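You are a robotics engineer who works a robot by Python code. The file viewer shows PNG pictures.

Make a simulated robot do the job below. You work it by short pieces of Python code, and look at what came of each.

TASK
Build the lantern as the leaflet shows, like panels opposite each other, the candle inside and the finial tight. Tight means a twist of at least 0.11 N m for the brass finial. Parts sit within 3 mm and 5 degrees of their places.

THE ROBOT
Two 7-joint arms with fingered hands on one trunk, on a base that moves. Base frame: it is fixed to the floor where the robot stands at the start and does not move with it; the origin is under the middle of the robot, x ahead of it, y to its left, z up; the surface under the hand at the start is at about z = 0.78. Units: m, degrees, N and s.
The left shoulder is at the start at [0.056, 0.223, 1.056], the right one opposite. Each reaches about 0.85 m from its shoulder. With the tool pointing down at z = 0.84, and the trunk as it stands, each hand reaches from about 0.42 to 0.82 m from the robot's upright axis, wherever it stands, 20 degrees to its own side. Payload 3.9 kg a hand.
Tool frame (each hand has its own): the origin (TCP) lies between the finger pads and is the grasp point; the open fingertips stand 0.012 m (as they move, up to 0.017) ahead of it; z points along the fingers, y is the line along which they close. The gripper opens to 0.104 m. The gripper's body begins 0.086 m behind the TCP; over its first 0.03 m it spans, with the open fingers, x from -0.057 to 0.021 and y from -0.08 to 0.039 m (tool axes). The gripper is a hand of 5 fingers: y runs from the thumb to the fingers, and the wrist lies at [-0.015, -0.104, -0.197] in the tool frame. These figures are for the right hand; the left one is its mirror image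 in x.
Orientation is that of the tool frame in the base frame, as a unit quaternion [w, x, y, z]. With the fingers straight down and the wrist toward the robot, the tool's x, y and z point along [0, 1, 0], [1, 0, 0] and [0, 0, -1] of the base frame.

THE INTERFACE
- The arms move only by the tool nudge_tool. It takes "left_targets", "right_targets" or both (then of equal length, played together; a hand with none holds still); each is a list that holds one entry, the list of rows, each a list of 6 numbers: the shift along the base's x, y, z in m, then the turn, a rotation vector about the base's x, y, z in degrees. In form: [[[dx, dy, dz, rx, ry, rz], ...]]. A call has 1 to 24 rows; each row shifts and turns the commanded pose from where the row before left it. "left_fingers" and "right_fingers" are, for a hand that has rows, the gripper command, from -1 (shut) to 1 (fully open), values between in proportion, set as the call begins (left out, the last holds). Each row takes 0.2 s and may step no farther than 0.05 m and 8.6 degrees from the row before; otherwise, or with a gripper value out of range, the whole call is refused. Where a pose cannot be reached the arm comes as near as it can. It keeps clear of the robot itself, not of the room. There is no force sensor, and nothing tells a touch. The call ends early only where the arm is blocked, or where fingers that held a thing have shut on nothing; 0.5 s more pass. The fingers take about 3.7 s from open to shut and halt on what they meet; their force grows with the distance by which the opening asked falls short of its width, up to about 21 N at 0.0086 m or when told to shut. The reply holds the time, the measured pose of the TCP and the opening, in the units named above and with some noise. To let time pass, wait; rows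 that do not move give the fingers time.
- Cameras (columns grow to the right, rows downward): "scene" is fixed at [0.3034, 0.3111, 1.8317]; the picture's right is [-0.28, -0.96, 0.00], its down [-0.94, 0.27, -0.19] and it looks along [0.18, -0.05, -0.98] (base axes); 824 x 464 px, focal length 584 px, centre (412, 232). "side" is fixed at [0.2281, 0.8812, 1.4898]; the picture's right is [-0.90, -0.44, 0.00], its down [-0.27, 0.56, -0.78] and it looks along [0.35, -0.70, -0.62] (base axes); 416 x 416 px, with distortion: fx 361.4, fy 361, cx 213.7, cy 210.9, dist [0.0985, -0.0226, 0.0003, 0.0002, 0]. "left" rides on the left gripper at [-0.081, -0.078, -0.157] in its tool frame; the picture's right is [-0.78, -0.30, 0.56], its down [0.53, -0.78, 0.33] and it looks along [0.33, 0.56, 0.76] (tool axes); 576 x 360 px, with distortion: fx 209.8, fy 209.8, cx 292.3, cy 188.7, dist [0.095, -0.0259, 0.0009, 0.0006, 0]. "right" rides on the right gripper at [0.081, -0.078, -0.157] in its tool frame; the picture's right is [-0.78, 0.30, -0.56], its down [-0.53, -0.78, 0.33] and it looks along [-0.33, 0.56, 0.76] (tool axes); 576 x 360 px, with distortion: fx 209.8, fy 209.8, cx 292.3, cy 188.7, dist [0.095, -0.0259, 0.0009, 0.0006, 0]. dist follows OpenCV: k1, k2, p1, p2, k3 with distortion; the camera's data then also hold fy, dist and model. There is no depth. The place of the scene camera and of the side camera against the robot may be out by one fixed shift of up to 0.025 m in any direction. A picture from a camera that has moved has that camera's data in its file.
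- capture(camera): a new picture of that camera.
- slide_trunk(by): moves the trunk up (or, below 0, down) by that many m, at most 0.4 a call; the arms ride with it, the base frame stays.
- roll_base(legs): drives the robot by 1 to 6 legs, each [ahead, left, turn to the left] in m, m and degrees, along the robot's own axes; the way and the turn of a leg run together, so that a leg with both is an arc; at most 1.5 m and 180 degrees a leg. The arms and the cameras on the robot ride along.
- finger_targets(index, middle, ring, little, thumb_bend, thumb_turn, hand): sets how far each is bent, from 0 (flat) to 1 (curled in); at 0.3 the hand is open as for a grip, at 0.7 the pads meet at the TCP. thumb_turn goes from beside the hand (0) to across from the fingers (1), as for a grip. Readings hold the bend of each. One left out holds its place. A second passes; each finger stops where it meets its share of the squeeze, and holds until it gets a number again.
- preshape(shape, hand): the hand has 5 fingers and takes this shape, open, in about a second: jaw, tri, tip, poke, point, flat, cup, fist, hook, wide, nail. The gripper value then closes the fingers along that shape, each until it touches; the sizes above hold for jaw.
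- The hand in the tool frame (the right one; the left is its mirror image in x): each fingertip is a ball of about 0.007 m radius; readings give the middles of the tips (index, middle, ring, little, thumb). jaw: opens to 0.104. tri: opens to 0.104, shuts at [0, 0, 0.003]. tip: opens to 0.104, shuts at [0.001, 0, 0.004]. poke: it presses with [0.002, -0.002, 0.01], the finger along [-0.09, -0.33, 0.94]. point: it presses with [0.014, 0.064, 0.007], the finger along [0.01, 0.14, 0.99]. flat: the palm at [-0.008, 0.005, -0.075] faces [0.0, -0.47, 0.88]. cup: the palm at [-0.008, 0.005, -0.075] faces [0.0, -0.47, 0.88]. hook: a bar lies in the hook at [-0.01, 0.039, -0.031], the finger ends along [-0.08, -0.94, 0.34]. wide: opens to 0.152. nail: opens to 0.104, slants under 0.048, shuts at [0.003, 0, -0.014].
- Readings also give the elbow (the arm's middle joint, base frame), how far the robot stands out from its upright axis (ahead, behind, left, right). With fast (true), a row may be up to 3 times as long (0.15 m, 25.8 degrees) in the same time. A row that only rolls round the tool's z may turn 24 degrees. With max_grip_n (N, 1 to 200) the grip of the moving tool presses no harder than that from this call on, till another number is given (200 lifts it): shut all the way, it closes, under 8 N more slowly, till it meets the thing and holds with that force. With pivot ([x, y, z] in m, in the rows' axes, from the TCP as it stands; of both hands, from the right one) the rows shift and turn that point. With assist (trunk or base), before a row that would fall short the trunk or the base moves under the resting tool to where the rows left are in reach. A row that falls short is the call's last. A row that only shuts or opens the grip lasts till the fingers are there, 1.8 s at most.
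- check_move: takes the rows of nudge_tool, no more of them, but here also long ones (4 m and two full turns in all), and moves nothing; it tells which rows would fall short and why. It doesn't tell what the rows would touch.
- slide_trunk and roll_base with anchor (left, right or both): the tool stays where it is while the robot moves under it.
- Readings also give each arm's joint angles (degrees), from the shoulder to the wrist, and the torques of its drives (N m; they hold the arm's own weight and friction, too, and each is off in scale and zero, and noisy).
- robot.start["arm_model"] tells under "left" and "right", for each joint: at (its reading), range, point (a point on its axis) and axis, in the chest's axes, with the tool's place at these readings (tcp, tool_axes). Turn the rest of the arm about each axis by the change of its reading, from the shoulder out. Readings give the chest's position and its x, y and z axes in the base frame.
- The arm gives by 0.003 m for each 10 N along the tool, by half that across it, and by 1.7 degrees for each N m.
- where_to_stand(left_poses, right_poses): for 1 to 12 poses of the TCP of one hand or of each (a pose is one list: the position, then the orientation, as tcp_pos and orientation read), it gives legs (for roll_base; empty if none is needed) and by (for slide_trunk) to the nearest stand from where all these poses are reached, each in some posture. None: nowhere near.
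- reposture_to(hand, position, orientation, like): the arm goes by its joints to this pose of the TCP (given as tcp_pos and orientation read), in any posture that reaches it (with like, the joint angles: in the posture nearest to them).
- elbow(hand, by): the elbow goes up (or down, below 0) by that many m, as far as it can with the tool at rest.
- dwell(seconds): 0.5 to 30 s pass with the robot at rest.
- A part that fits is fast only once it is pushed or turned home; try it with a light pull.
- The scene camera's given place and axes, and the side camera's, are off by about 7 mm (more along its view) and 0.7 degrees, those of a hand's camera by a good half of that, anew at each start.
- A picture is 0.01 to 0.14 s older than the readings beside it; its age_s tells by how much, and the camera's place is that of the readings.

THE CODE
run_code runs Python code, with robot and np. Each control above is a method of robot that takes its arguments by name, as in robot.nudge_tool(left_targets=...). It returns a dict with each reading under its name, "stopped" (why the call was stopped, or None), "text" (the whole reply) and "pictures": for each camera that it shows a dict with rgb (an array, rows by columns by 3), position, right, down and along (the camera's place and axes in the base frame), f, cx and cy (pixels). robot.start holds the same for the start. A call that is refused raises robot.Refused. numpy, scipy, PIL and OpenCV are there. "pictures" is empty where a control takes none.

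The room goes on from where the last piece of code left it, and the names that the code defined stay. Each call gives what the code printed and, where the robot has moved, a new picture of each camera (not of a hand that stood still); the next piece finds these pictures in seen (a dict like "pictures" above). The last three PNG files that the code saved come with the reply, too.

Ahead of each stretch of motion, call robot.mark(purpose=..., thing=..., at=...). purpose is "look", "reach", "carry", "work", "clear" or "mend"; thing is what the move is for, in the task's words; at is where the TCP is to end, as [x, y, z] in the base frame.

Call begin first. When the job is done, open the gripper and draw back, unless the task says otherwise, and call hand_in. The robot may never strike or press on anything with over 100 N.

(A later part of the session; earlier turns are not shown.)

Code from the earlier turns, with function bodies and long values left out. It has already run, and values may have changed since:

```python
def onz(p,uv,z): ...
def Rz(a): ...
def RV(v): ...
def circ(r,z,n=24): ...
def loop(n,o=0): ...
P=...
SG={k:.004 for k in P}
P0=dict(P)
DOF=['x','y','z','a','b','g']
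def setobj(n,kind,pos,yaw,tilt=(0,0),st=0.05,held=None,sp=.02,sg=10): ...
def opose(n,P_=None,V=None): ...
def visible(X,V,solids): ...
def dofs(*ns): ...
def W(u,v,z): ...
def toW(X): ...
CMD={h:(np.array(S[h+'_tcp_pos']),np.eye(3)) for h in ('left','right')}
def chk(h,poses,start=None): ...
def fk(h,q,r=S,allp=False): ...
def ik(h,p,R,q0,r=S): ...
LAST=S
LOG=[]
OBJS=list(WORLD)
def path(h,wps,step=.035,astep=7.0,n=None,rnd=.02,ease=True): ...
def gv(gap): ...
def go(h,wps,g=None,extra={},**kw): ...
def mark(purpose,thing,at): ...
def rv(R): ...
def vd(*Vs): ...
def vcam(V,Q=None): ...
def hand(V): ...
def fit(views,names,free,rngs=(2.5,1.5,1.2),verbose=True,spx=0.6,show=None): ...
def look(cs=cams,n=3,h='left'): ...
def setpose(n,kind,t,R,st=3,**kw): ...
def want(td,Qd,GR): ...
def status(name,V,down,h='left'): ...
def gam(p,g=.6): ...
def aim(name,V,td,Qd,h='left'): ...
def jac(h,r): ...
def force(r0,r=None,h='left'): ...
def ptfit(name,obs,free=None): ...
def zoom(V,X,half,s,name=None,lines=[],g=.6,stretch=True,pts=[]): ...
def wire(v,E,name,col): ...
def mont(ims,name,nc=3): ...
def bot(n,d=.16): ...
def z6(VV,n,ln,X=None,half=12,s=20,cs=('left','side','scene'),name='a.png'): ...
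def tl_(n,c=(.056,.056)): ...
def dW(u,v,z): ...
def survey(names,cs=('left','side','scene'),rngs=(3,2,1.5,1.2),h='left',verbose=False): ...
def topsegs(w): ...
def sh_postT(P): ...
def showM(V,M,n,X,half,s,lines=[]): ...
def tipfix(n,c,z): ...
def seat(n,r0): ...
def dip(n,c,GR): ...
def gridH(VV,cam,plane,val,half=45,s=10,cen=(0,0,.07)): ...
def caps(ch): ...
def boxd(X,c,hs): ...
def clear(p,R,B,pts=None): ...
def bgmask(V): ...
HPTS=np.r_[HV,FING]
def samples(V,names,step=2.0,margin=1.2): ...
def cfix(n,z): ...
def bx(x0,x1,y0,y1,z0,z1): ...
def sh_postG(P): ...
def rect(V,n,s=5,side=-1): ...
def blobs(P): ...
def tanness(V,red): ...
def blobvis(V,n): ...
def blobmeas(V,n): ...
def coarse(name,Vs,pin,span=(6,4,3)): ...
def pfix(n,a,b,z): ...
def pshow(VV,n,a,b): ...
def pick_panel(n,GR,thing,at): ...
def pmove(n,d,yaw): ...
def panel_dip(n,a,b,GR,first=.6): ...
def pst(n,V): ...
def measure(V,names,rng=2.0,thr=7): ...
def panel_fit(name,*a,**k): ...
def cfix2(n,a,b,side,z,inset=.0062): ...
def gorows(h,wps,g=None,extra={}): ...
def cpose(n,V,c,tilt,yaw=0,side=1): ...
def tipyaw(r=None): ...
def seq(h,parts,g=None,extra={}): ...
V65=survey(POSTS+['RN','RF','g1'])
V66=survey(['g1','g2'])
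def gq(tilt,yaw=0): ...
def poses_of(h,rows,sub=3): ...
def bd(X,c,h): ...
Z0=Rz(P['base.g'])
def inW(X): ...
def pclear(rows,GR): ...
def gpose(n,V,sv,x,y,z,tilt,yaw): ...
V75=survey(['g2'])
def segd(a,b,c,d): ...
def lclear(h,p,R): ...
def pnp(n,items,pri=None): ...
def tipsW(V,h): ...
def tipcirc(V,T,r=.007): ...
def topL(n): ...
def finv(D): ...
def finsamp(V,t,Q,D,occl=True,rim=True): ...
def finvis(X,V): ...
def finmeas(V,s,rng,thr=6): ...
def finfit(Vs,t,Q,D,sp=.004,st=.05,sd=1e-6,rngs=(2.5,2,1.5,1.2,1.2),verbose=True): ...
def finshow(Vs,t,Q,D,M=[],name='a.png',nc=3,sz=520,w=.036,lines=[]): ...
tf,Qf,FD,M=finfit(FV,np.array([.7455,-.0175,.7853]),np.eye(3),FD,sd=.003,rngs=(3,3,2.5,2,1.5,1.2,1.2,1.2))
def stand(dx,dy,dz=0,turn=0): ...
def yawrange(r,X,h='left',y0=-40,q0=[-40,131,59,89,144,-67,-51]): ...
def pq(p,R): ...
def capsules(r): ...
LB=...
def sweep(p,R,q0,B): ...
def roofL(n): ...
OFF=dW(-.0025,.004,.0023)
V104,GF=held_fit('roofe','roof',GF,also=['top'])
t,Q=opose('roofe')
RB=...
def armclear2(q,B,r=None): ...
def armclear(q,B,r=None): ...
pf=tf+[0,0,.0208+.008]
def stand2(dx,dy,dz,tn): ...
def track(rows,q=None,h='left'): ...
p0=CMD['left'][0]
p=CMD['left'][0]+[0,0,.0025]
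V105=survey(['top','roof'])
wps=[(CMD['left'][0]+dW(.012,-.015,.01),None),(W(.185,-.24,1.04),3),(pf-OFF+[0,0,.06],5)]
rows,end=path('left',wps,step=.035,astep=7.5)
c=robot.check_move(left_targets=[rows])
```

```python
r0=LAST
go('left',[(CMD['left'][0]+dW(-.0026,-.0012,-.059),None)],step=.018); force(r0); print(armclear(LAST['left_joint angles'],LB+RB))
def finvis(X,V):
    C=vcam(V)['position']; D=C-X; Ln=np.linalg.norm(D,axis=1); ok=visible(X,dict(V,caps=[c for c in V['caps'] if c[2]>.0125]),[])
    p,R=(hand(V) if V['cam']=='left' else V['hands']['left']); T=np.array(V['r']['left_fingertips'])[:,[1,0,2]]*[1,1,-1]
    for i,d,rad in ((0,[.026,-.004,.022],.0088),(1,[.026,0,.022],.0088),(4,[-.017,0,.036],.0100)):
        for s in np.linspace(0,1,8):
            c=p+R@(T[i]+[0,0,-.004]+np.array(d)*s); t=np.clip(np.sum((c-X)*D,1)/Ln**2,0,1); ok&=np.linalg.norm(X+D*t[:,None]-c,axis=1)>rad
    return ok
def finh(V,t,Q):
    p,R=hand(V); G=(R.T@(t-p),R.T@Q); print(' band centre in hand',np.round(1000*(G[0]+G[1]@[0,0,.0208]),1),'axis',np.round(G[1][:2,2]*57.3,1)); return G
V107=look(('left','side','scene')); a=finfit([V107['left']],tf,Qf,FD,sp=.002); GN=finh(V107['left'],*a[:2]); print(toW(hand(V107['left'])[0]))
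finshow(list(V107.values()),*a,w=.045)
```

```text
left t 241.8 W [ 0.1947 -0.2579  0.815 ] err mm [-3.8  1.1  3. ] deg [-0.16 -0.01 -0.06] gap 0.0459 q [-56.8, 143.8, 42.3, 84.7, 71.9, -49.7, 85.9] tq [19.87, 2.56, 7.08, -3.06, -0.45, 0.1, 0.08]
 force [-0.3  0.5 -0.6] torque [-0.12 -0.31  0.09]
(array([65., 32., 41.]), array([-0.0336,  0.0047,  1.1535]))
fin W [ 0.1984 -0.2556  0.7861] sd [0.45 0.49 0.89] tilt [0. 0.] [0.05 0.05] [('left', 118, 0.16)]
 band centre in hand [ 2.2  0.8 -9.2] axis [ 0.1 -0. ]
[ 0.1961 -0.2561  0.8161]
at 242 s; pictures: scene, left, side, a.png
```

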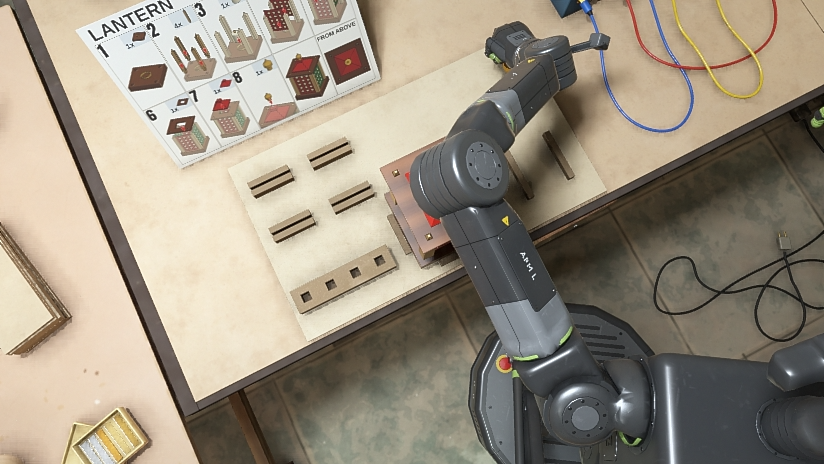

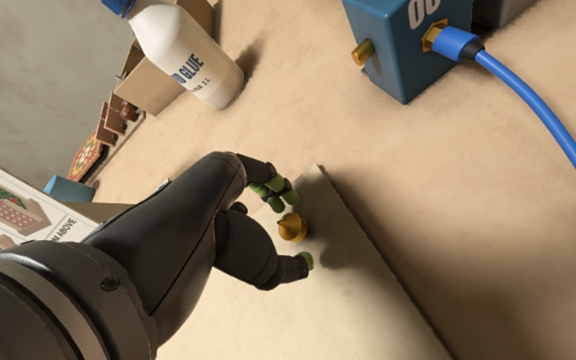

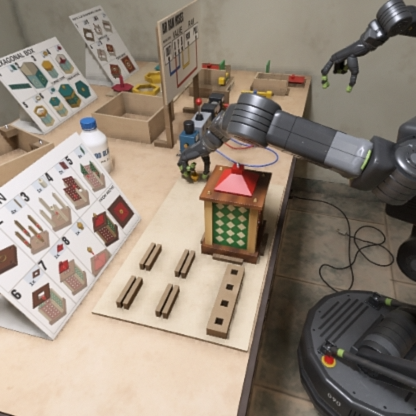

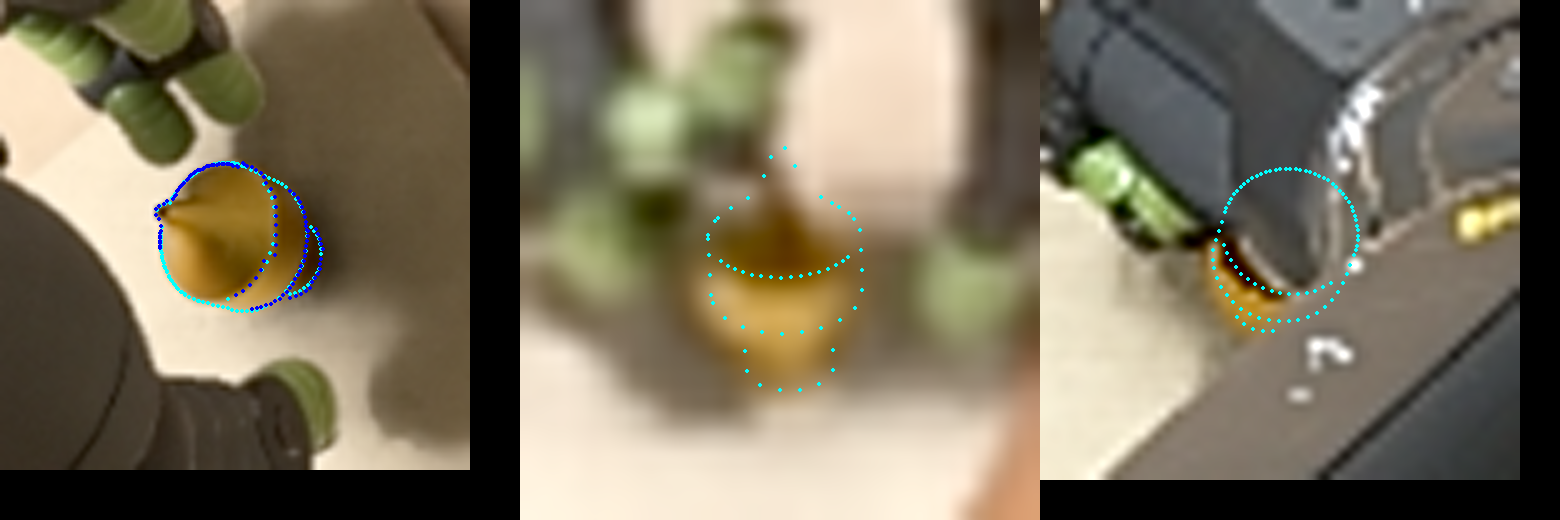

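```python
q=CMD['left'][0]+dW(.001,.0006,-.0012)
gorows('left',[(q,None,1),(q,None,4)],g=-1,extra=dict(max_grip_n=9)); print(np.array(LAST['left_fingertips'])[[0,1,4]].tolist())
def finheld(GN,cs=('left',),st=3,show=True,stat=True):
    VV=look(('left','side','scene'))
    if stat:
        fit(list(VV.values()),OBJS,vd(VV['left']),rngs=(2.5,1.5),verbose=False)
        for n in ('top','roof'):
            for d in DOF: P0[n+'.'+d]=P[n+'.'+d]
        fit(list(VV.values()),OBJS,dofs('top','roof')+vd(VV['left']),rngs=(2,1.2,1.2),verbose=False)
    p,R=hand(VV['left']); a=finfit([VV[c] for c in cs],p+R@GN[0],R@GN[1],FD,sp=.002,st=st,rngs=(3,2,1.5,1.2,1.2)); G=finh(VV['left'],*a[:2])
    if show: finshow(list(VV.values()),*a,w=.04)
    return VV,G,a
V108,GN,a=finheld(GN,stat=False,show=False)
if .014<LAST['left_finger_gap']<.027:
    mark('carry','finial',W(0,0,1.055)); r0=LAST
    go('left',[(CMD['left'][0]+[0,0,.03],None)],n=3); print(np.array(LAST['left_fingertips'])[[0,1,4]].tolist())
    V109,GN,a=finheld(GN,stat=False)
```

```text
left t 243.3 W [ 0.1964 -0.2569  0.8123] err mm [-3.2  1.6  1.5] deg [-0.25  0.07 -0.06] gap 0.0212 q [-57.1, 143.7, 42.2, 84.5, 71.8, -49.5, 86.0] tq [20.42, 2.48, 6.93, -2.85, -0.5, 0.05, 0.07]
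[[-0.0089, 0.0162, 0.0038], [0.0087, 0.0171, 0.0031], [0.0005, -0.0196, 0.0028]]
fin W [ 0.199  -0.2541  0.7833] sd [0.95 0.85 1.6 ] tilt [ 0.07 -1.5 ] [1.28 1.76] [('left', 54, 0.17)]
 band centre in hand [ 0.7  0.5 -9.4] axis [-1.5 -0.2]
left t 244.4 W [ 0.1969 -0.2557  0.845 ] err mm [-3.   2.9  4.2] deg [-0.16 -0.01  0.03] gap 0.0196 q [-53.7, 143.2, 42.9, 85.1, 75.0, -51.7, 82.7] tq [21.19, 2.89, 7.62, -2.59, -0.42, -0.01, -0.03]
[[-0.0089, 0.0162, 0.0038], [0.0086, 0.0156, 0.0041], [0.0005, -0.0196, 0.0028]]
fin W [ 0.1966 -0.2553  0.815 ] sd [0.63 0.61 1.36] tilt [-0.43  0.32] [0.77 0.94] [('left', 64, 0.15)]
 band centre in hand [ 0.   0.4 -8.3] axis [0.3 0.4]
at 244 s; pictures: scene, left, side, a.png
```

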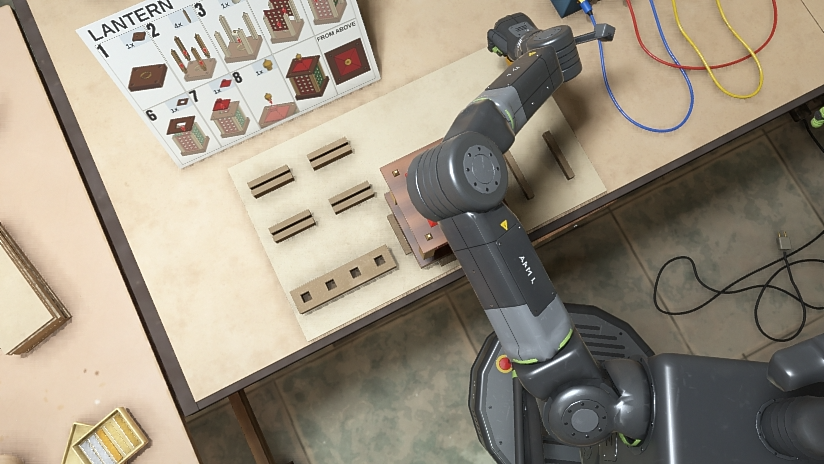

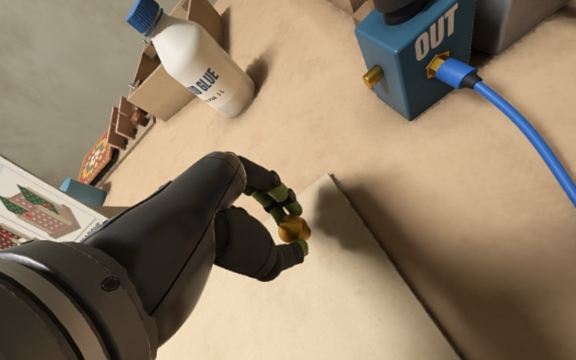

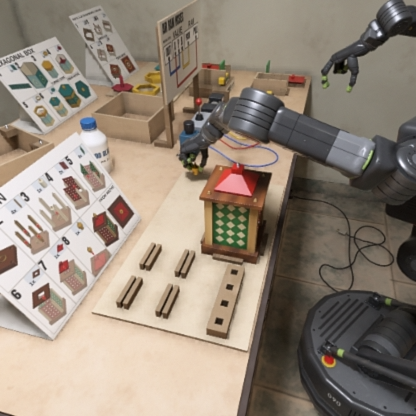

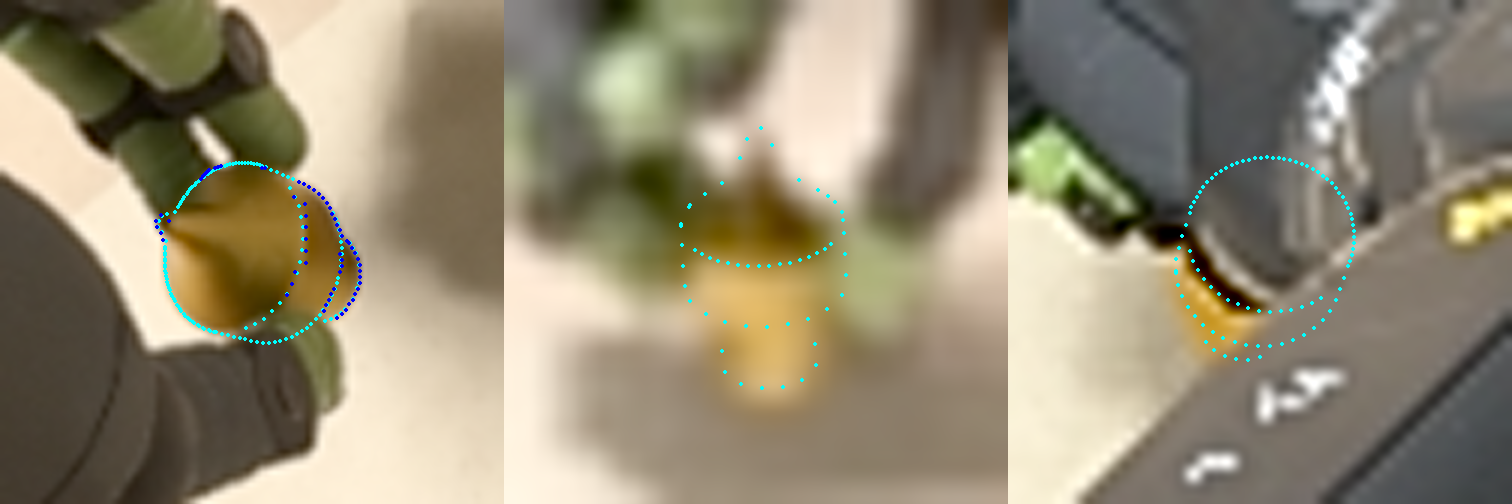

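```python
FV0=finvis
def finvis(X,V): return FV0(X,dict(V,caps=[]) if V['cam']=='left' else V)
t,Q=opose('roof')
def studL(n,r=.003,h=.008): return wire(np.r_[circ(r,P['fh2'],16),circ(r,P['fh2']+h,16)],loop(16)+[(i+16,j+16) for i,j in loop(16)],n,'cyan')
ims=[]
for V,n,hf in ((V105['left'],'roof',16),(V104['left'],'roofe',16),(V109['side'],'roof',8)):
    a,B=opose(n); X=a+B@[0,0,.048]; ims+=[zoom(V,X,hf,400//(2*hf),lines=studL(n)+roofL(n)),zoom(V,X,hf,400//(2*hf))]
setobj('roof0','roof',W(.1583,.0029,.7987),42.95)
for V,hf in ((V75['left'],12),(V66['left'],12),(V65['side'],8)):
    X=W(.1583,.0029,.7987+.048); ims+=[zoom(V,X,hf,400//(2*hf),lines=studL('roof0')+roofL('roof0')),zoom(V,X,hf,400//(2*hf))]
mont(ims,'a.png',4)
ps=t+[0,0,P['fh2']+.008+.0288]; print(toW(ps))
for y0 in (130,115,100):
    r=chk('left',[(W(.19,-.24,1.075),5),(ps+[0,0,.02],y0),(ps,y0)]+[(ps,y) for y in np.arange(y0-25,-200,-25)])
```

```text
[-0.0012  0.0004  1.0615]
every row is in reach
left fingertips at the last pose, as now bent (base frame): [[0.486, 0.216, 1.06], [0.481, 0.199, 1.06], [0.498, 0.178, 1.129], [0.496, 0.166, 1.134], [0.518, 0.199, 1.061]]
every row is in reach
left fingertips at the last pose, as now bent (base frame): [[0.484, 0.214, 1.06], [0.482, 0.196, 1.06], [0.502, 0.178, 1.129], [0.502, 0.166, 1.134], [0.518, 0.202, 1.061]]
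every row is in reach
left fingertips at the last pose, as now bent (base frame): [[0.482, 0.211, 1.06], [0.484, 0.193, 1.06], [0.507, 0.179, 1.129], [0.509, 0.167, 1.134], [0.518, 0.205, 1.061]]
at 244 s; pictures: scene, side, a.png
```

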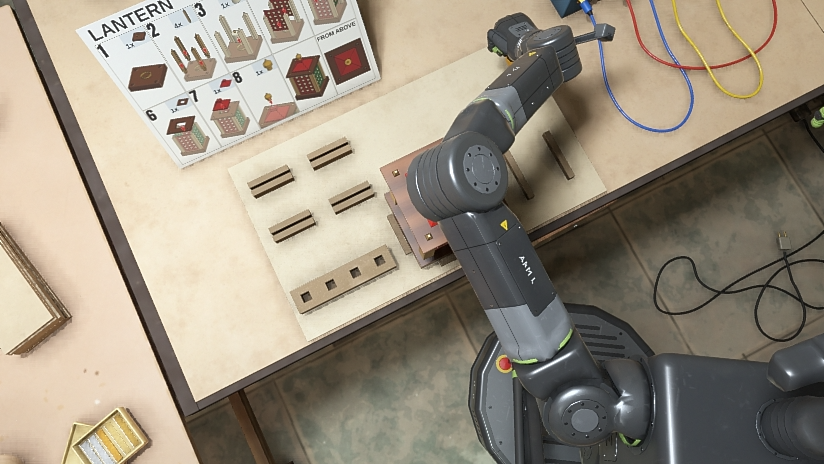

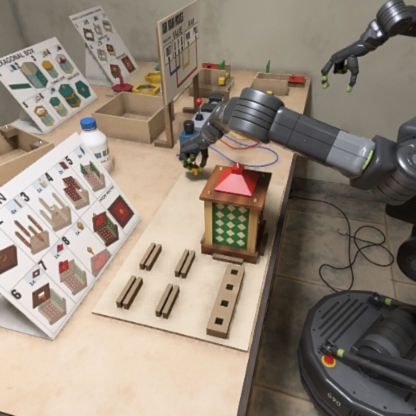

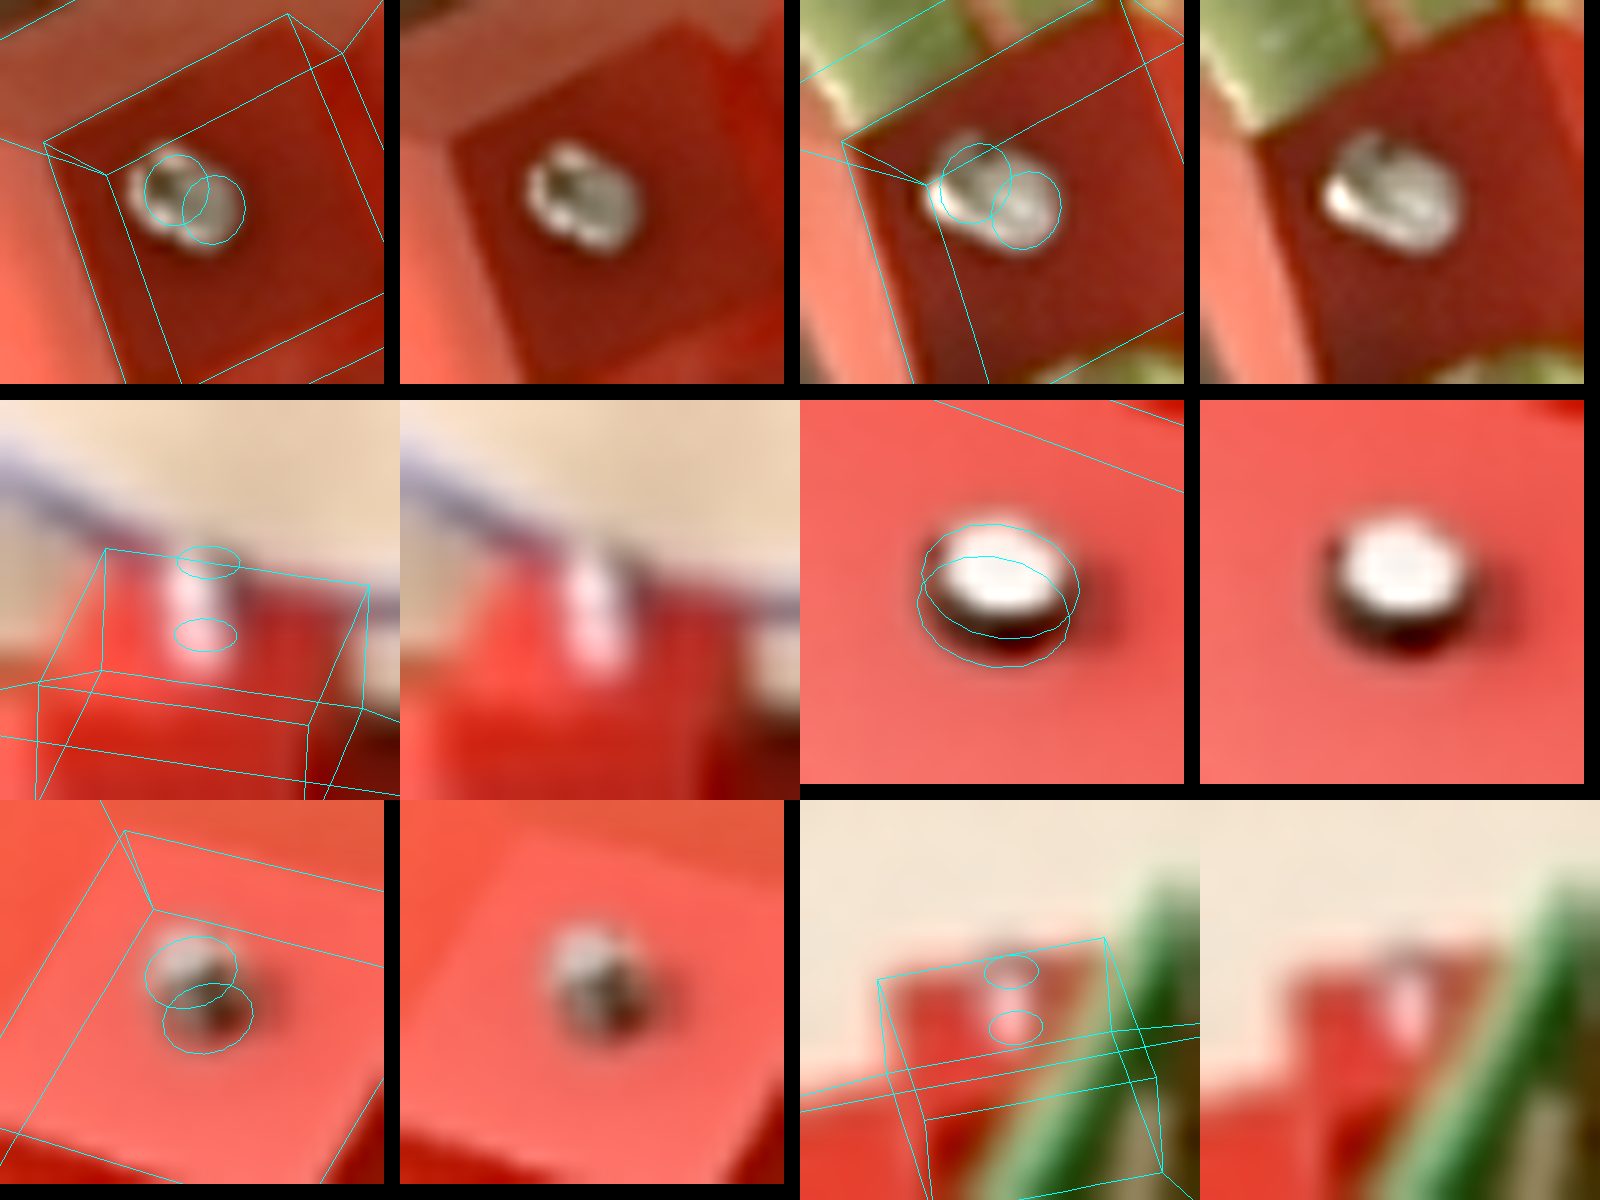

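```python
print('sign post',toW(onz(vcam(V109['side']),np.array([171.,140.]),.78)))
tr,Qr=opose('roof'); ZB=tr[2]+P['fh2']; stud=tr+[0,0,P['fh2']]
OFF=dW(-.002,.003,.003)
p1=stud+[0,0,.016]-Rz(120)@GN[0]-OFF
wps=[(W(.17,-.215,1.05),50),(np.r_[(p1+dW(.02,-.025,0))[:2],1.088],115),(p1,120)]
rows,end=path('left',wps,step=.033,astep=7.5); c=robot.check_move(left_targets=[rows]); print(len(rows),c['text'][:60])
T_=track(rows); cl=[min(armclear2(q,LB+RB)) for p,R,q,e in T_]; ch=[round(1000*min(boxd(inW(np.r_[HPTS,[GN[0]]]@R.T+p+OFF),c_,h).min() for c_,h in LB+RB)) for p,R,q,e in T_]; print(cl,ch,np.round(T_[-1][2]))
if c['text'].startswith('every row') and min(cl)>30:
    go('left',wps,step=.033,astep=7.5); print(np.array(LAST['left_fingertips'])[[0,1,4]].tolist(),armclear(LAST['left_joint angles'],LB+RB))
    V110,GN,a=finheld(GN,cs=('left','side'))
    def studoff(a):
        tr,Qr=opose('roof'); d=Z0.T@(a[0]-tr-Qr@[0,0,P['fh2']]); print(' bottom from block top mm',np.round(d*1000,2),'| roof',toW(tr),np.round(rv(Z0.T@Qr),2),'top',toW(opose('top')[0]),np.round(rv(Z0.T@opose('top')[1]),2)); return d
    d=studoff(a)
```

```text
sign post [ 0.3904 -0.5206  0.78  ]
18 every row is in reach
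left fingertips at the last pose, as n
[np.float64(53.0), np.float64(70.0), np.float64(84.0), np.float64(92.0), np.float64(96.0), np.float64(97.0), np.float64(92.0), np.float64(99.0), np.float64(109.0), np.float64(130.0), np.float64(151.0), np.float64(173.0), np.float64(194.0), np.float64(202.0), np.float64(208.0), np.float64(214.0), np.float64(207.0), np.float64(199.0)] [131, 143, 147, 146, 141, 142, 149, 140, 124, 106, 92, 80, 76, 60, 47, 38, 15, 7] [  -2.  143.   13.  101.  127. -113.  157.]
left t 248.4 W [-0.0021  0.0013  1.0696] err mm [-3.8  3.   2.8] deg [ 0.    0.   -0.09] gap 0.0196 q [-1.7, 141.8, 14.4, 101.0, 126.7, -114.4, 158.2] tq [10.39, 8.15, 5.0, -4.17, -0.25, -0.7, -0.04]
[[-0.0089, 0.0162, 0.0038], [0.0086, 0.0156, 0.0041], [0.0005, -0.0196, 0.0028]] (array([215., 263., 202.]), array([-0.1826,  0.1193,  1.3077]))
fin W [-0.0003  0.0009  1.0418] sd [0.38 0.38 0.47] tilt [-0.41 -0.66] [0.93 0.72] [('left', 111, 0.19), ('side', 30, 0.57)]
 band centre in hand [-0.5  0.  -7.2] axis [0.7 0.6]
 bottom from block top mm [-0.22  1.   18.46] | roof [-0.0005  0.      0.9792] [ 0.13  0.53 -0.88] top [-0.0004  0.0003  0.9731] [-0.01 -0.1  -0.03]
at 248 s; pictures: scene, left, side, a.png
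```

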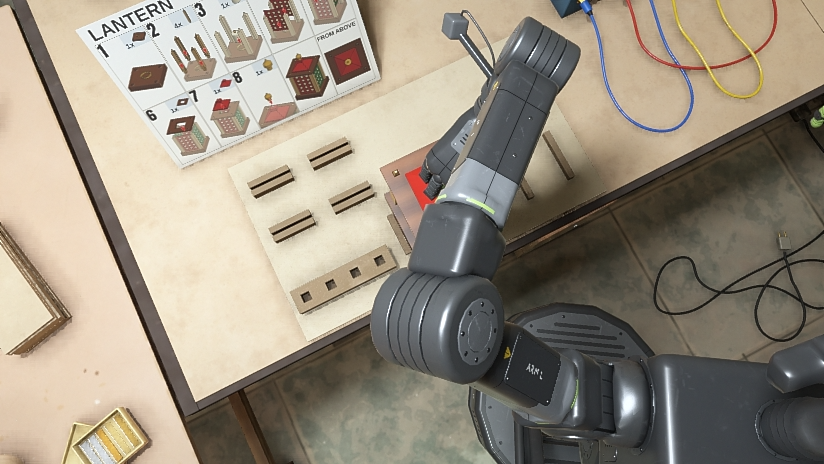

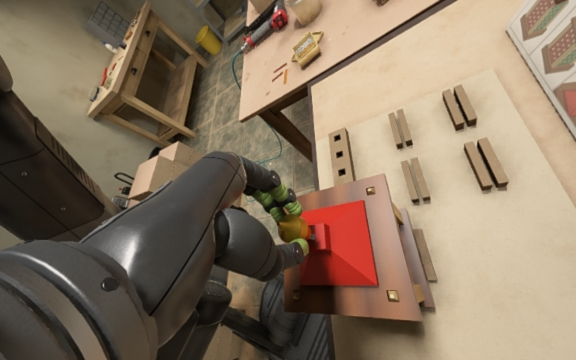

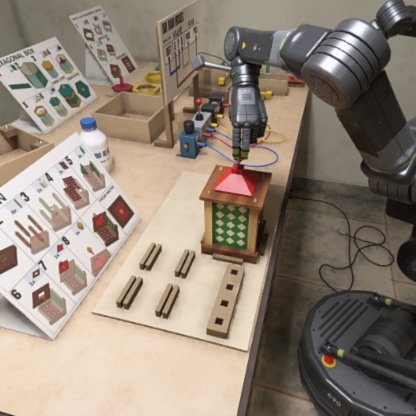

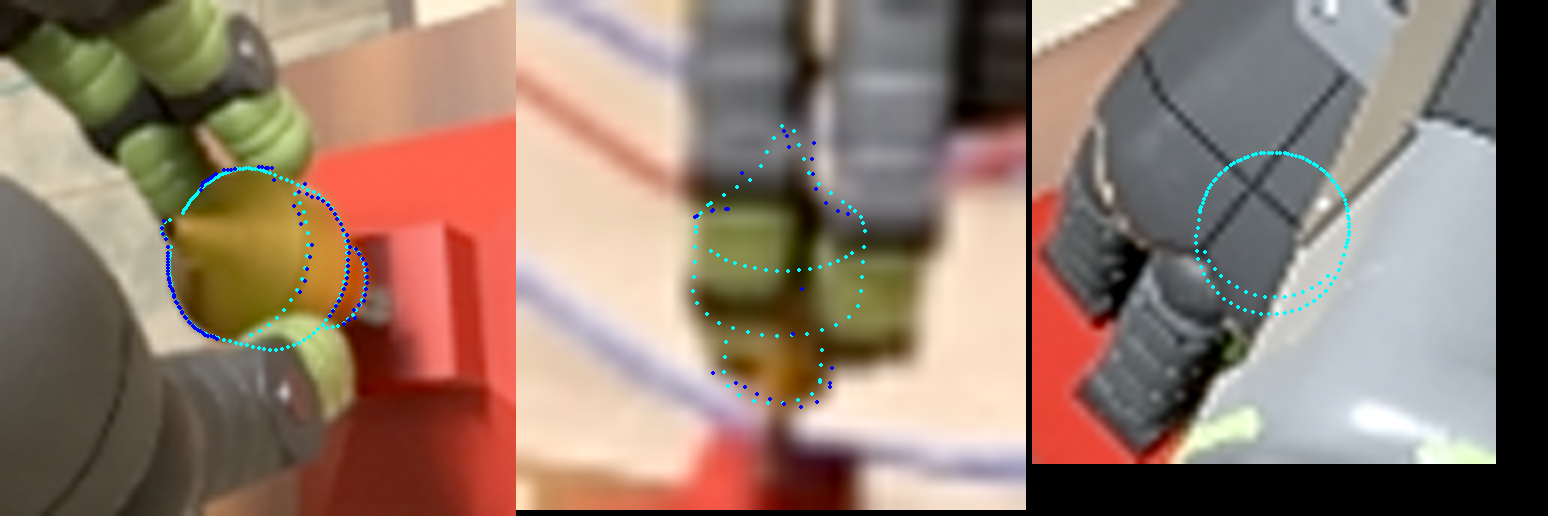

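```python
def finvis(X,V):
    if V['cam']=='left': return FV0(X,dict(V,caps=[]))
    return FV0(X,V)&visible(X,V,[])
P['roof.a']=P['roof.b']=0.; P['roof.z']=.9798; SG['roof.a']=SG['roof.b']=.1; SG['roof.z']=.0003
gorows('left',[(CMD['left'][0]+dW(0,-.0007,-.006),None,2)])
V111,GN,a=finheld(GN,cs=('left','side')); d=studoff(a)
finshow([V111['left'],V111['side']],*a,w=.04,sz=760,lines=studL('roof',.003,.010)+roofL('roof'))
```

```text
left t 249.5 W [-0.0001 -0.0007  1.0633] err mm [-1.6  2.1  2.5] deg [-0.06  0.22 -0.09] gap 0.0196 q [-2.5, 141.8, 14.3, 101.2, 126.5, -113.6, 158.5] tq [10.16, 7.73, 4.96, -4.38, -0.21, -0.61, -0.03]
fin W [ 0.0019 -0.0007  1.0375] sd [0.51 0.36 0.74] tilt [-0.67 -0.27] [0.86 0.69] [('left', 131, 0.14), ('side', 3, 0.98)]
 band centre in hand [-1.2 -0.8 -5.7] axis [0.9 0.2]
 bottom from block top mm [ 2.27 -0.91 13.8 ] | roof [-0.0004  0.0002  0.9795] [-0.    0.03 -0.85] top [-0.0005  0.0004  0.9732] [-0.04 -0.34  0.03]
at 249 s; pictures: scene, left, side, a.png
```

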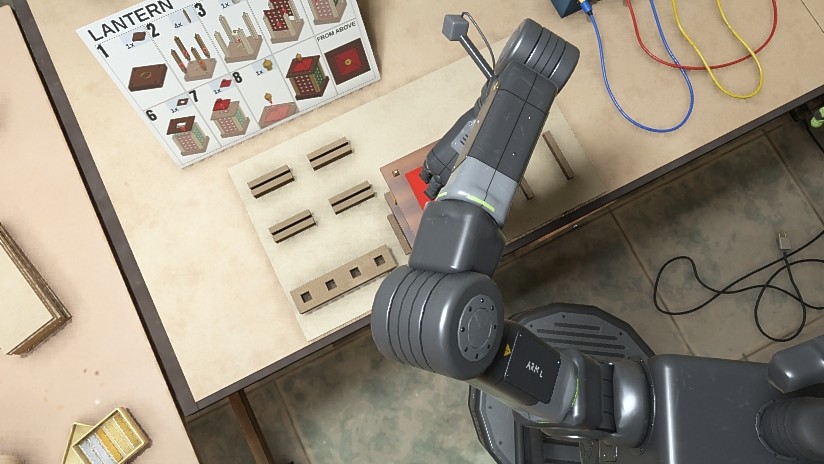

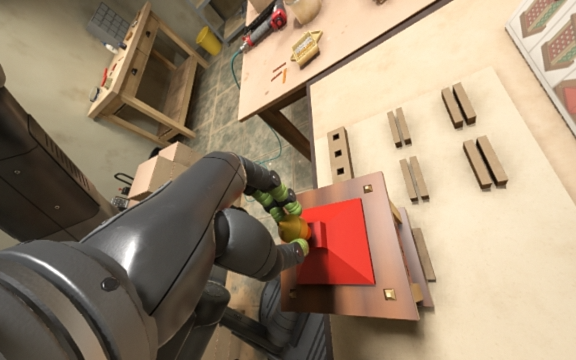

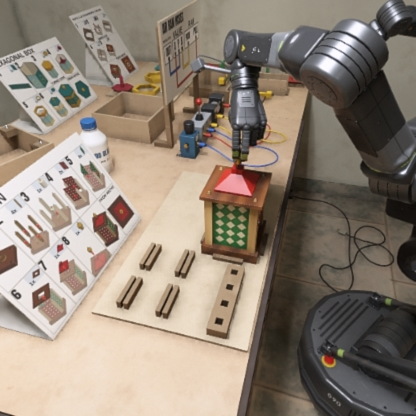

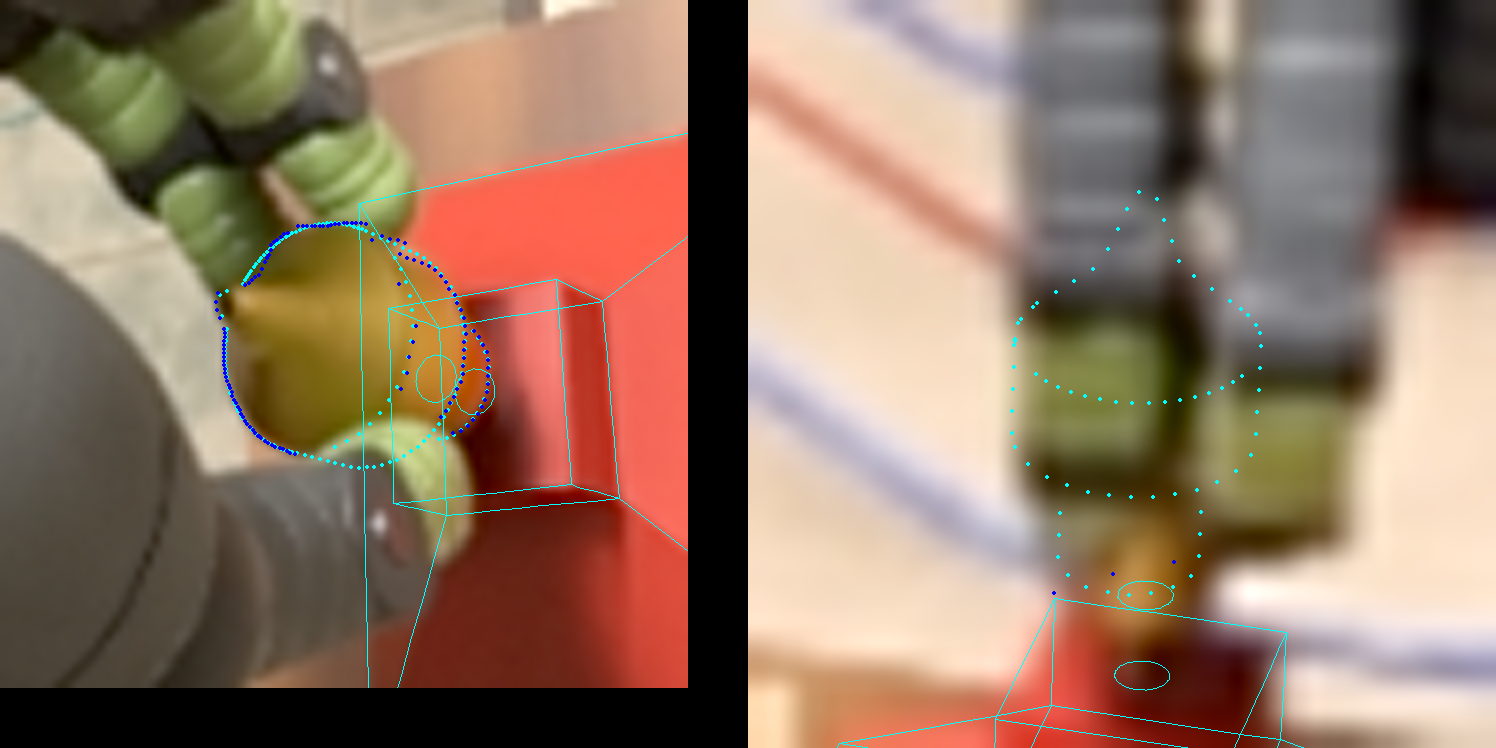

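```python
def fixz(VV,a,z=-.0073):
    V=VV['left']; p,R=hand(V); c=a[0]+a[1]@[0,0,.0208]; d=c-vcam(V)['position']; s=(z-(R.T@(c-p))[2])/(R.T@d)[2]; return (a[0]+d*s,)+tuple(a[1:])
d=studoff(fixz(V111,a)); r0=LAST; p=CMD['left'][0]
gorows('left',[(p+dW(-d[0]*.8,-d[1]*.8,-.0007),None,2),(p+dW(-d[0]*.8,-d[1]*.8,-.004),None,2)]); force(r0); print(np.array(LAST['left_fingertips'])[[0,1,4]].tolist())
V112,GN,a=finheld(GN); d=studoff(a); d=studoff(fixz(V112,a)); print('hand',toW(hand(V112['left'])[0]),Z0.T@(hand(V112['left'])[0]-CMD['left'][0]),Z0.T@(hand(V111['left'])[0]-V111['left']['cmd']['left'][0]))
finshow([V112['left'],V112['side']],*a,w=.04,sz=760,lines=studL('roof',.003,.010)+roofL('roof'))
```

```text
bottom from block top mm [ 1.24 -0.45 12.24] | roof [-0.0004  0.0002  0.9795] [-0.    0.03 -0.85] top [-0.0005  0.0004  0.9732] [-0.04 -0.34  0.03]
left t 250.6 W [-0.0012  0.0002  1.06  ] err mm [-1.7  2.6  3.2] deg [ 0.16  0.28 -0.2 ] gap 0.0195 q [-2.3, 141.4, 14.0, 102.1, 126.4, -113.1, 159.0] tq [11.15, 7.81, 4.63, -3.64, -0.19, -0.71, 0.09]
 force [-2.6  1.4 -0.6] torque [-0.14 -0.46 -0.08]
[[-0.0089, 0.0162, 0.0038], [0.0086, 0.0156, 0.0041], [0.0005, -0.0196, 0.0028]]
fin W [0.001  0.0004 1.0338] sd [0.54 0.36 0.75] tilt [-0.66 -0.82] [0.87 0.73] [('left', 127, 0.15)]
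 band centre in hand [-1.5 -0.8 -5.4] axis [1.1 0.7]
 bottom from block top mm [ 2.   -0.7  10.16] | roof [-0.0011  0.0011  0.9795] [ 0.01  0.07 -0.97] top [-0.0007  0.001   0.9734] [-0.07 -0.36 -0.06]
 bottom from block top mm [ 0.74 -0.15  8.25] | roof [-0.0011  0.0011  0.9795] [ 0.01  0.07 -0.97] top [-0.0007  0.001   0.9734] [-0.07 -0.36 -0.06]
hand [-0.0005  0.0018  1.06  ] [-0.0005  0.0045  0.0032] [-0.0004  0.0034  0.0032]
at 251 s; pictures: scene, left, side, a.png
```

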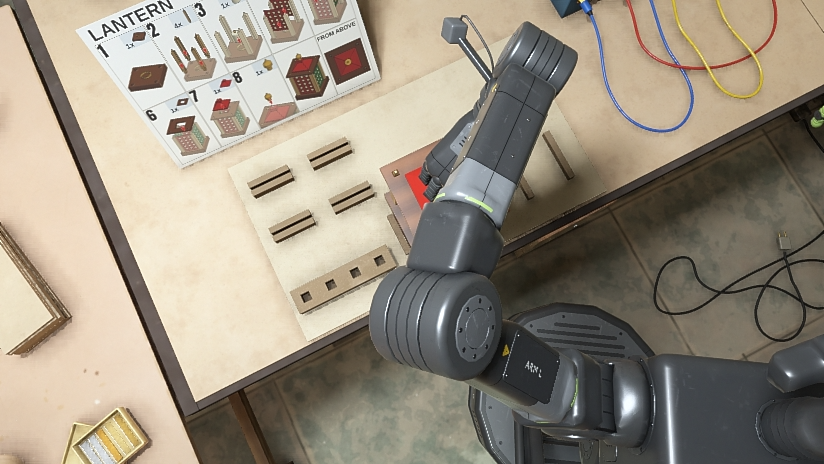

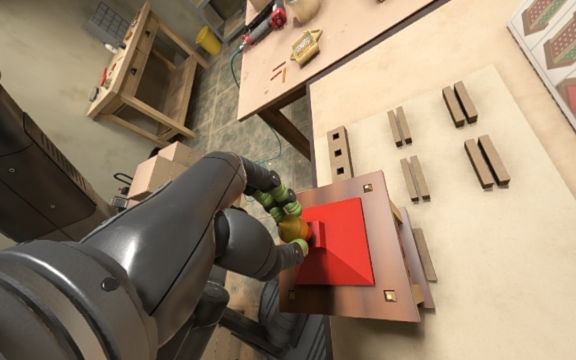

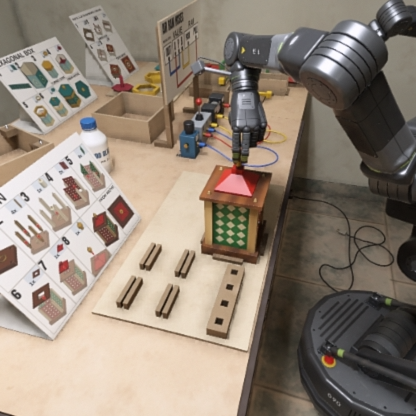

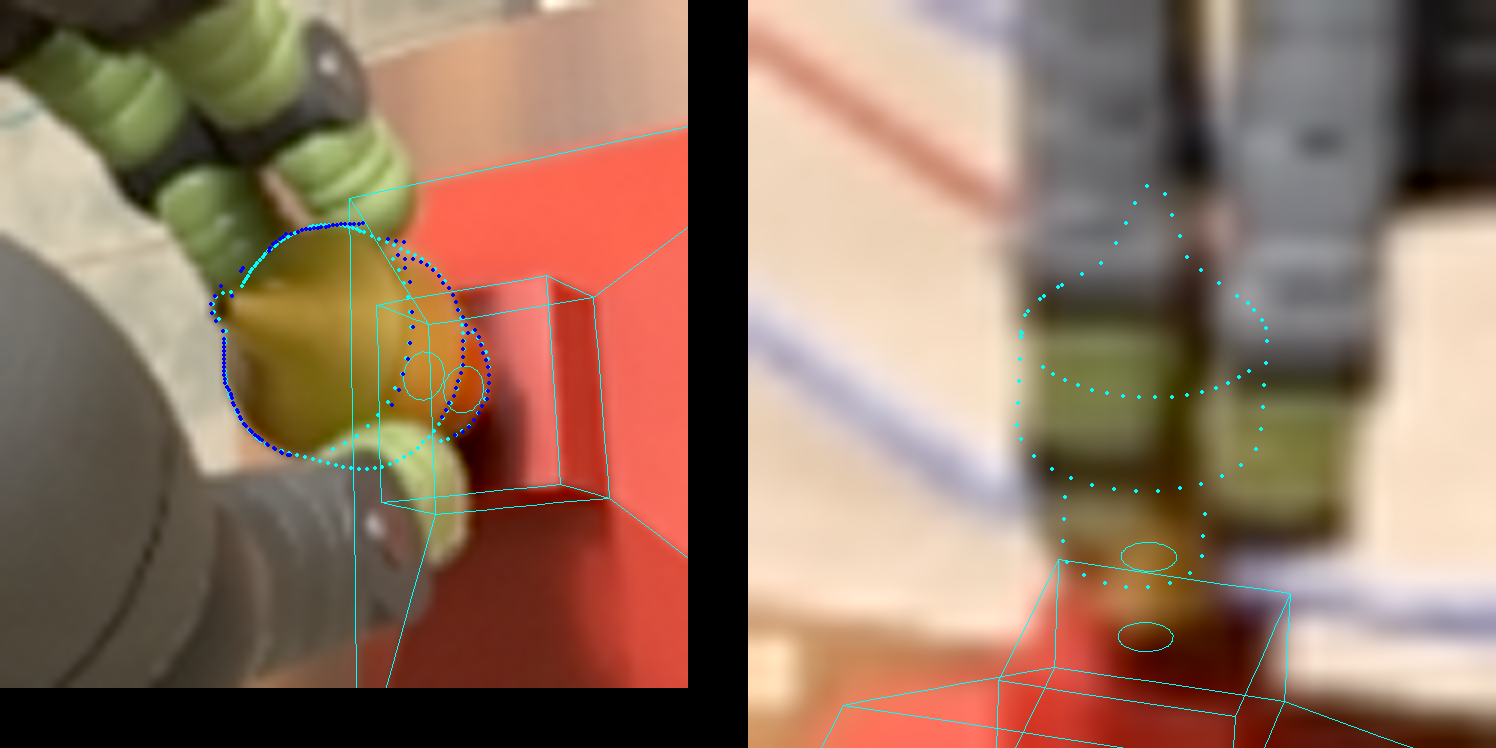

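```python
mark('work','finial',CMD['left'][0]+[0,0,-.008])
gorows('left',[(CMD['left'][0]+dW(0,-.0003,-.0018),None,2)]); force(r0); print(np.array(LAST['left_fingertips'])[[0,1,4]].tolist())
V113,GN,a=finheld(GN,show=False); d=studoff(a); d=studoff(fixz(V113,a)); print('hand',toW(hand(V113['left'])[0]),Z0.T@(hand(V113['left'])[0]-CMD['left'][0]))
finshow([V113['left'],V113['side']],*a,w=.04,sz=760,lines=studL('roof',.003,.010)+roofL('roof'))
```

```text
left t 251.3 W [-0.002   0.0003  1.0581] err mm [-2.6  2.9  3.1] deg [ 0.05  0.25 -0.09] gap 0.0194 q [-2.5, 141.4, 14.0, 102.3, 126.4, -112.8, 159.2] tq [10.35, 8.08, 4.97, -3.93, -0.21, -0.74, 0.08]
 force [-1.4 -0.1 -0.2] torque [ 0.13 -0.23 -0.01]
[[-0.0089, 0.0162, 0.0038], [0.0086, 0.0156, 0.0041], [0.0005, -0.0196, 0.0028]]
fin W [0.0009 0.0002 1.0317] sd [0.53 0.35 0.74] tilt [-0.59 -0.75] [0.84 0.73] [('left', 129, 0.13)]
 band centre in hand [-1.5 -0.8 -5.4] axis [1.  0.7]
 bottom from block top mm [ 2.38 -1.12  7.89] | roof [-0.0015  0.0013  0.9797] [ 0.01  0.06 -0.62] top [-0.0007  0.001   0.9733] [-0.16 -0.44 -0.  ]
 bottom from block top mm [ 1.13 -0.57  5.97] | roof [-0.0015  0.0013  0.9797] [ 0.01  0.06 -0.62] top [-0.0007  0.001   0.9733] [-0.16 -0.44 -0.  ]
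hand [-0.0006  0.0015  1.0579] [-0.0006  0.0045  0.0029]
at 251 s; pictures: scene, side, a.png
```

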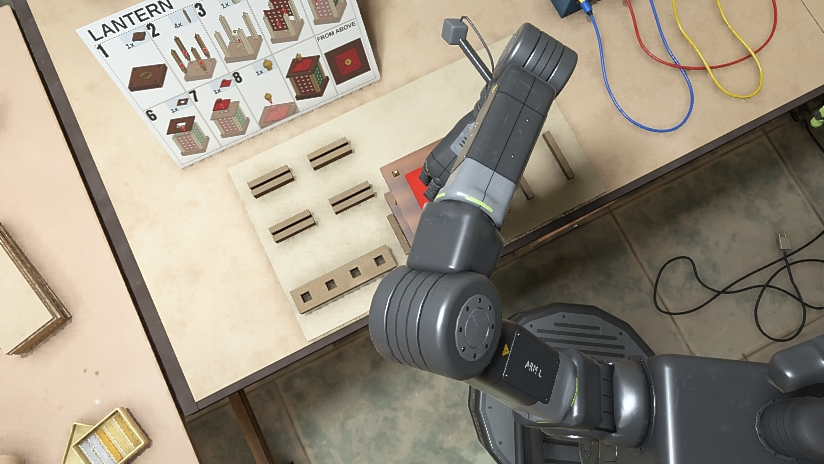

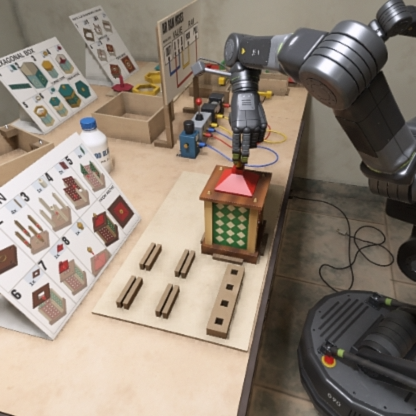

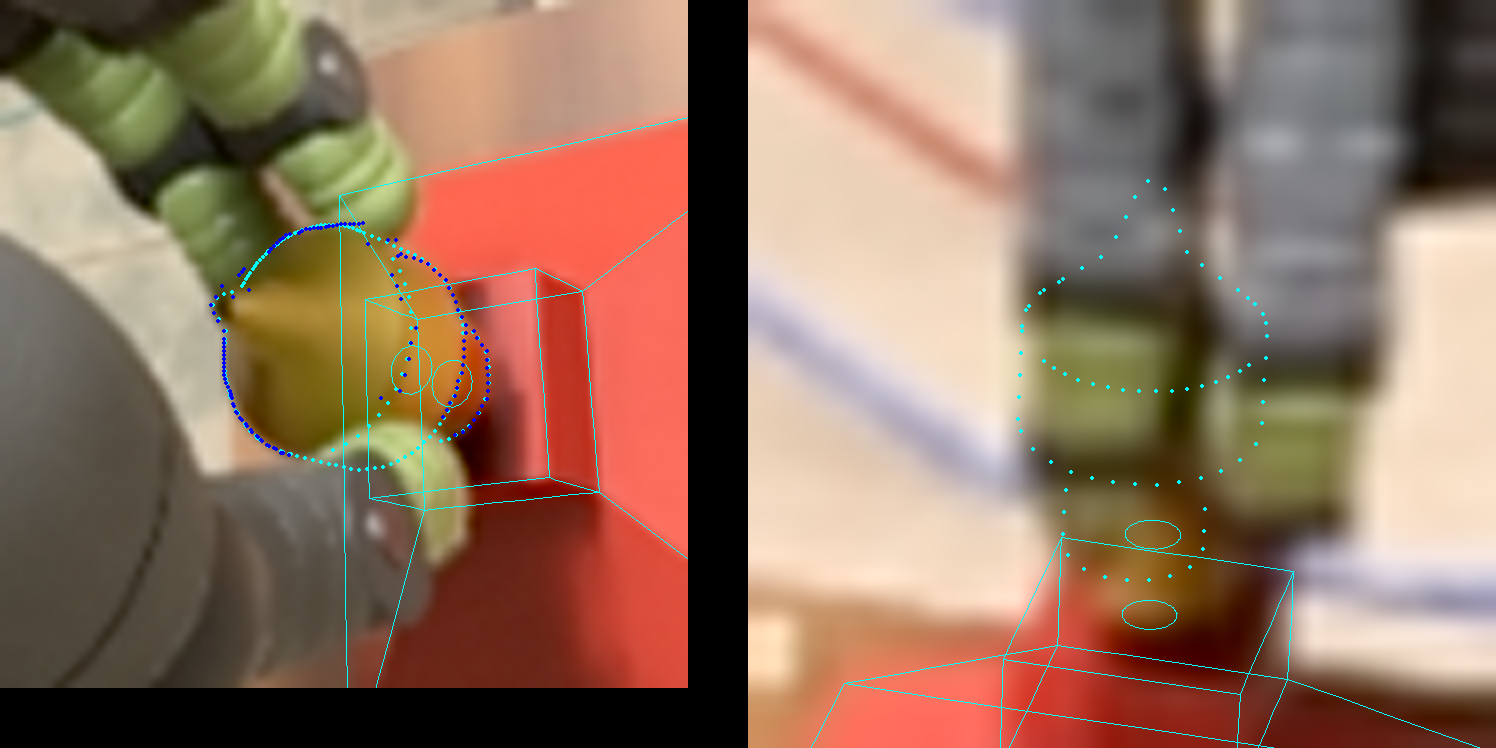

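```python
gorows('left',[(CMD['left'][0]+dW(.0004,-.0006,-.002),None,2)]); force(r0); print(np.array(LAST['left_fingertips'])[[0,1,4]].tolist())
V114,GN,a=finheld(GN,show=False); d=studoff(a); d=studoff(fixz(V114,a,-.0088)); print('hand',toW(hand(V114['left'])[0]),Z0.T@(hand(V114['left'])[0]-CMD['left'][0]))
finshow([V114['left'],V114['side']],*fixz(V114,a,-.0088),w=.04,sz=760,lines=studL('roof',.003,.010)+roofL('roof'))
```

```text
left t 252.0 W [-0.002   0.      1.0566] err mm [-3.1  3.1  3.6] deg [ 0.19  0.17 -0.09] gap 0.0194 q [-2.7, 141.4, 14.0, 102.3, 126.4, -112.7, 159.3] tq [8.89, 8.21, 5.07, -3.74, 0.19, -0.33, -0.04]
 force [-0.6 -2.9 -2.5] torque [0.36 0.03 0.05]
[[-0.0089, 0.0162, 0.0038], [0.0086, 0.0156, 0.0041], [0.0005, -0.0196, 0.0028]]
fin W [ 0.0011 -0.0003  1.0315] sd [0.53 0.35 0.73] tilt [-0.46 -0.38] [0.85 0.75] [('left', 130, 0.13)]
 band centre in hand [-1.5 -1.  -5. ] axis [0.8 0.3]
 bottom from block top mm [ 2.67 -1.19  7.87] | roof [-0.0017  0.0009  0.9795] [-0.    0.1  -0.55] top [-0.0011  0.0006  0.9732] [-0.1  -0.34 -0.01]
 bottom from block top mm [ 0.17 -0.08  4.06] | roof [-0.0017  0.0009  0.9795] [-0.    0.1  -0.55] top [-0.0011  0.0006  0.9732] [-0.1  -0.34 -0.01]
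hand [-0.0004  0.0009  1.0572] [-0.0009  0.0045  0.0042]
at 252 s; pictures: scene, side, a.png
```

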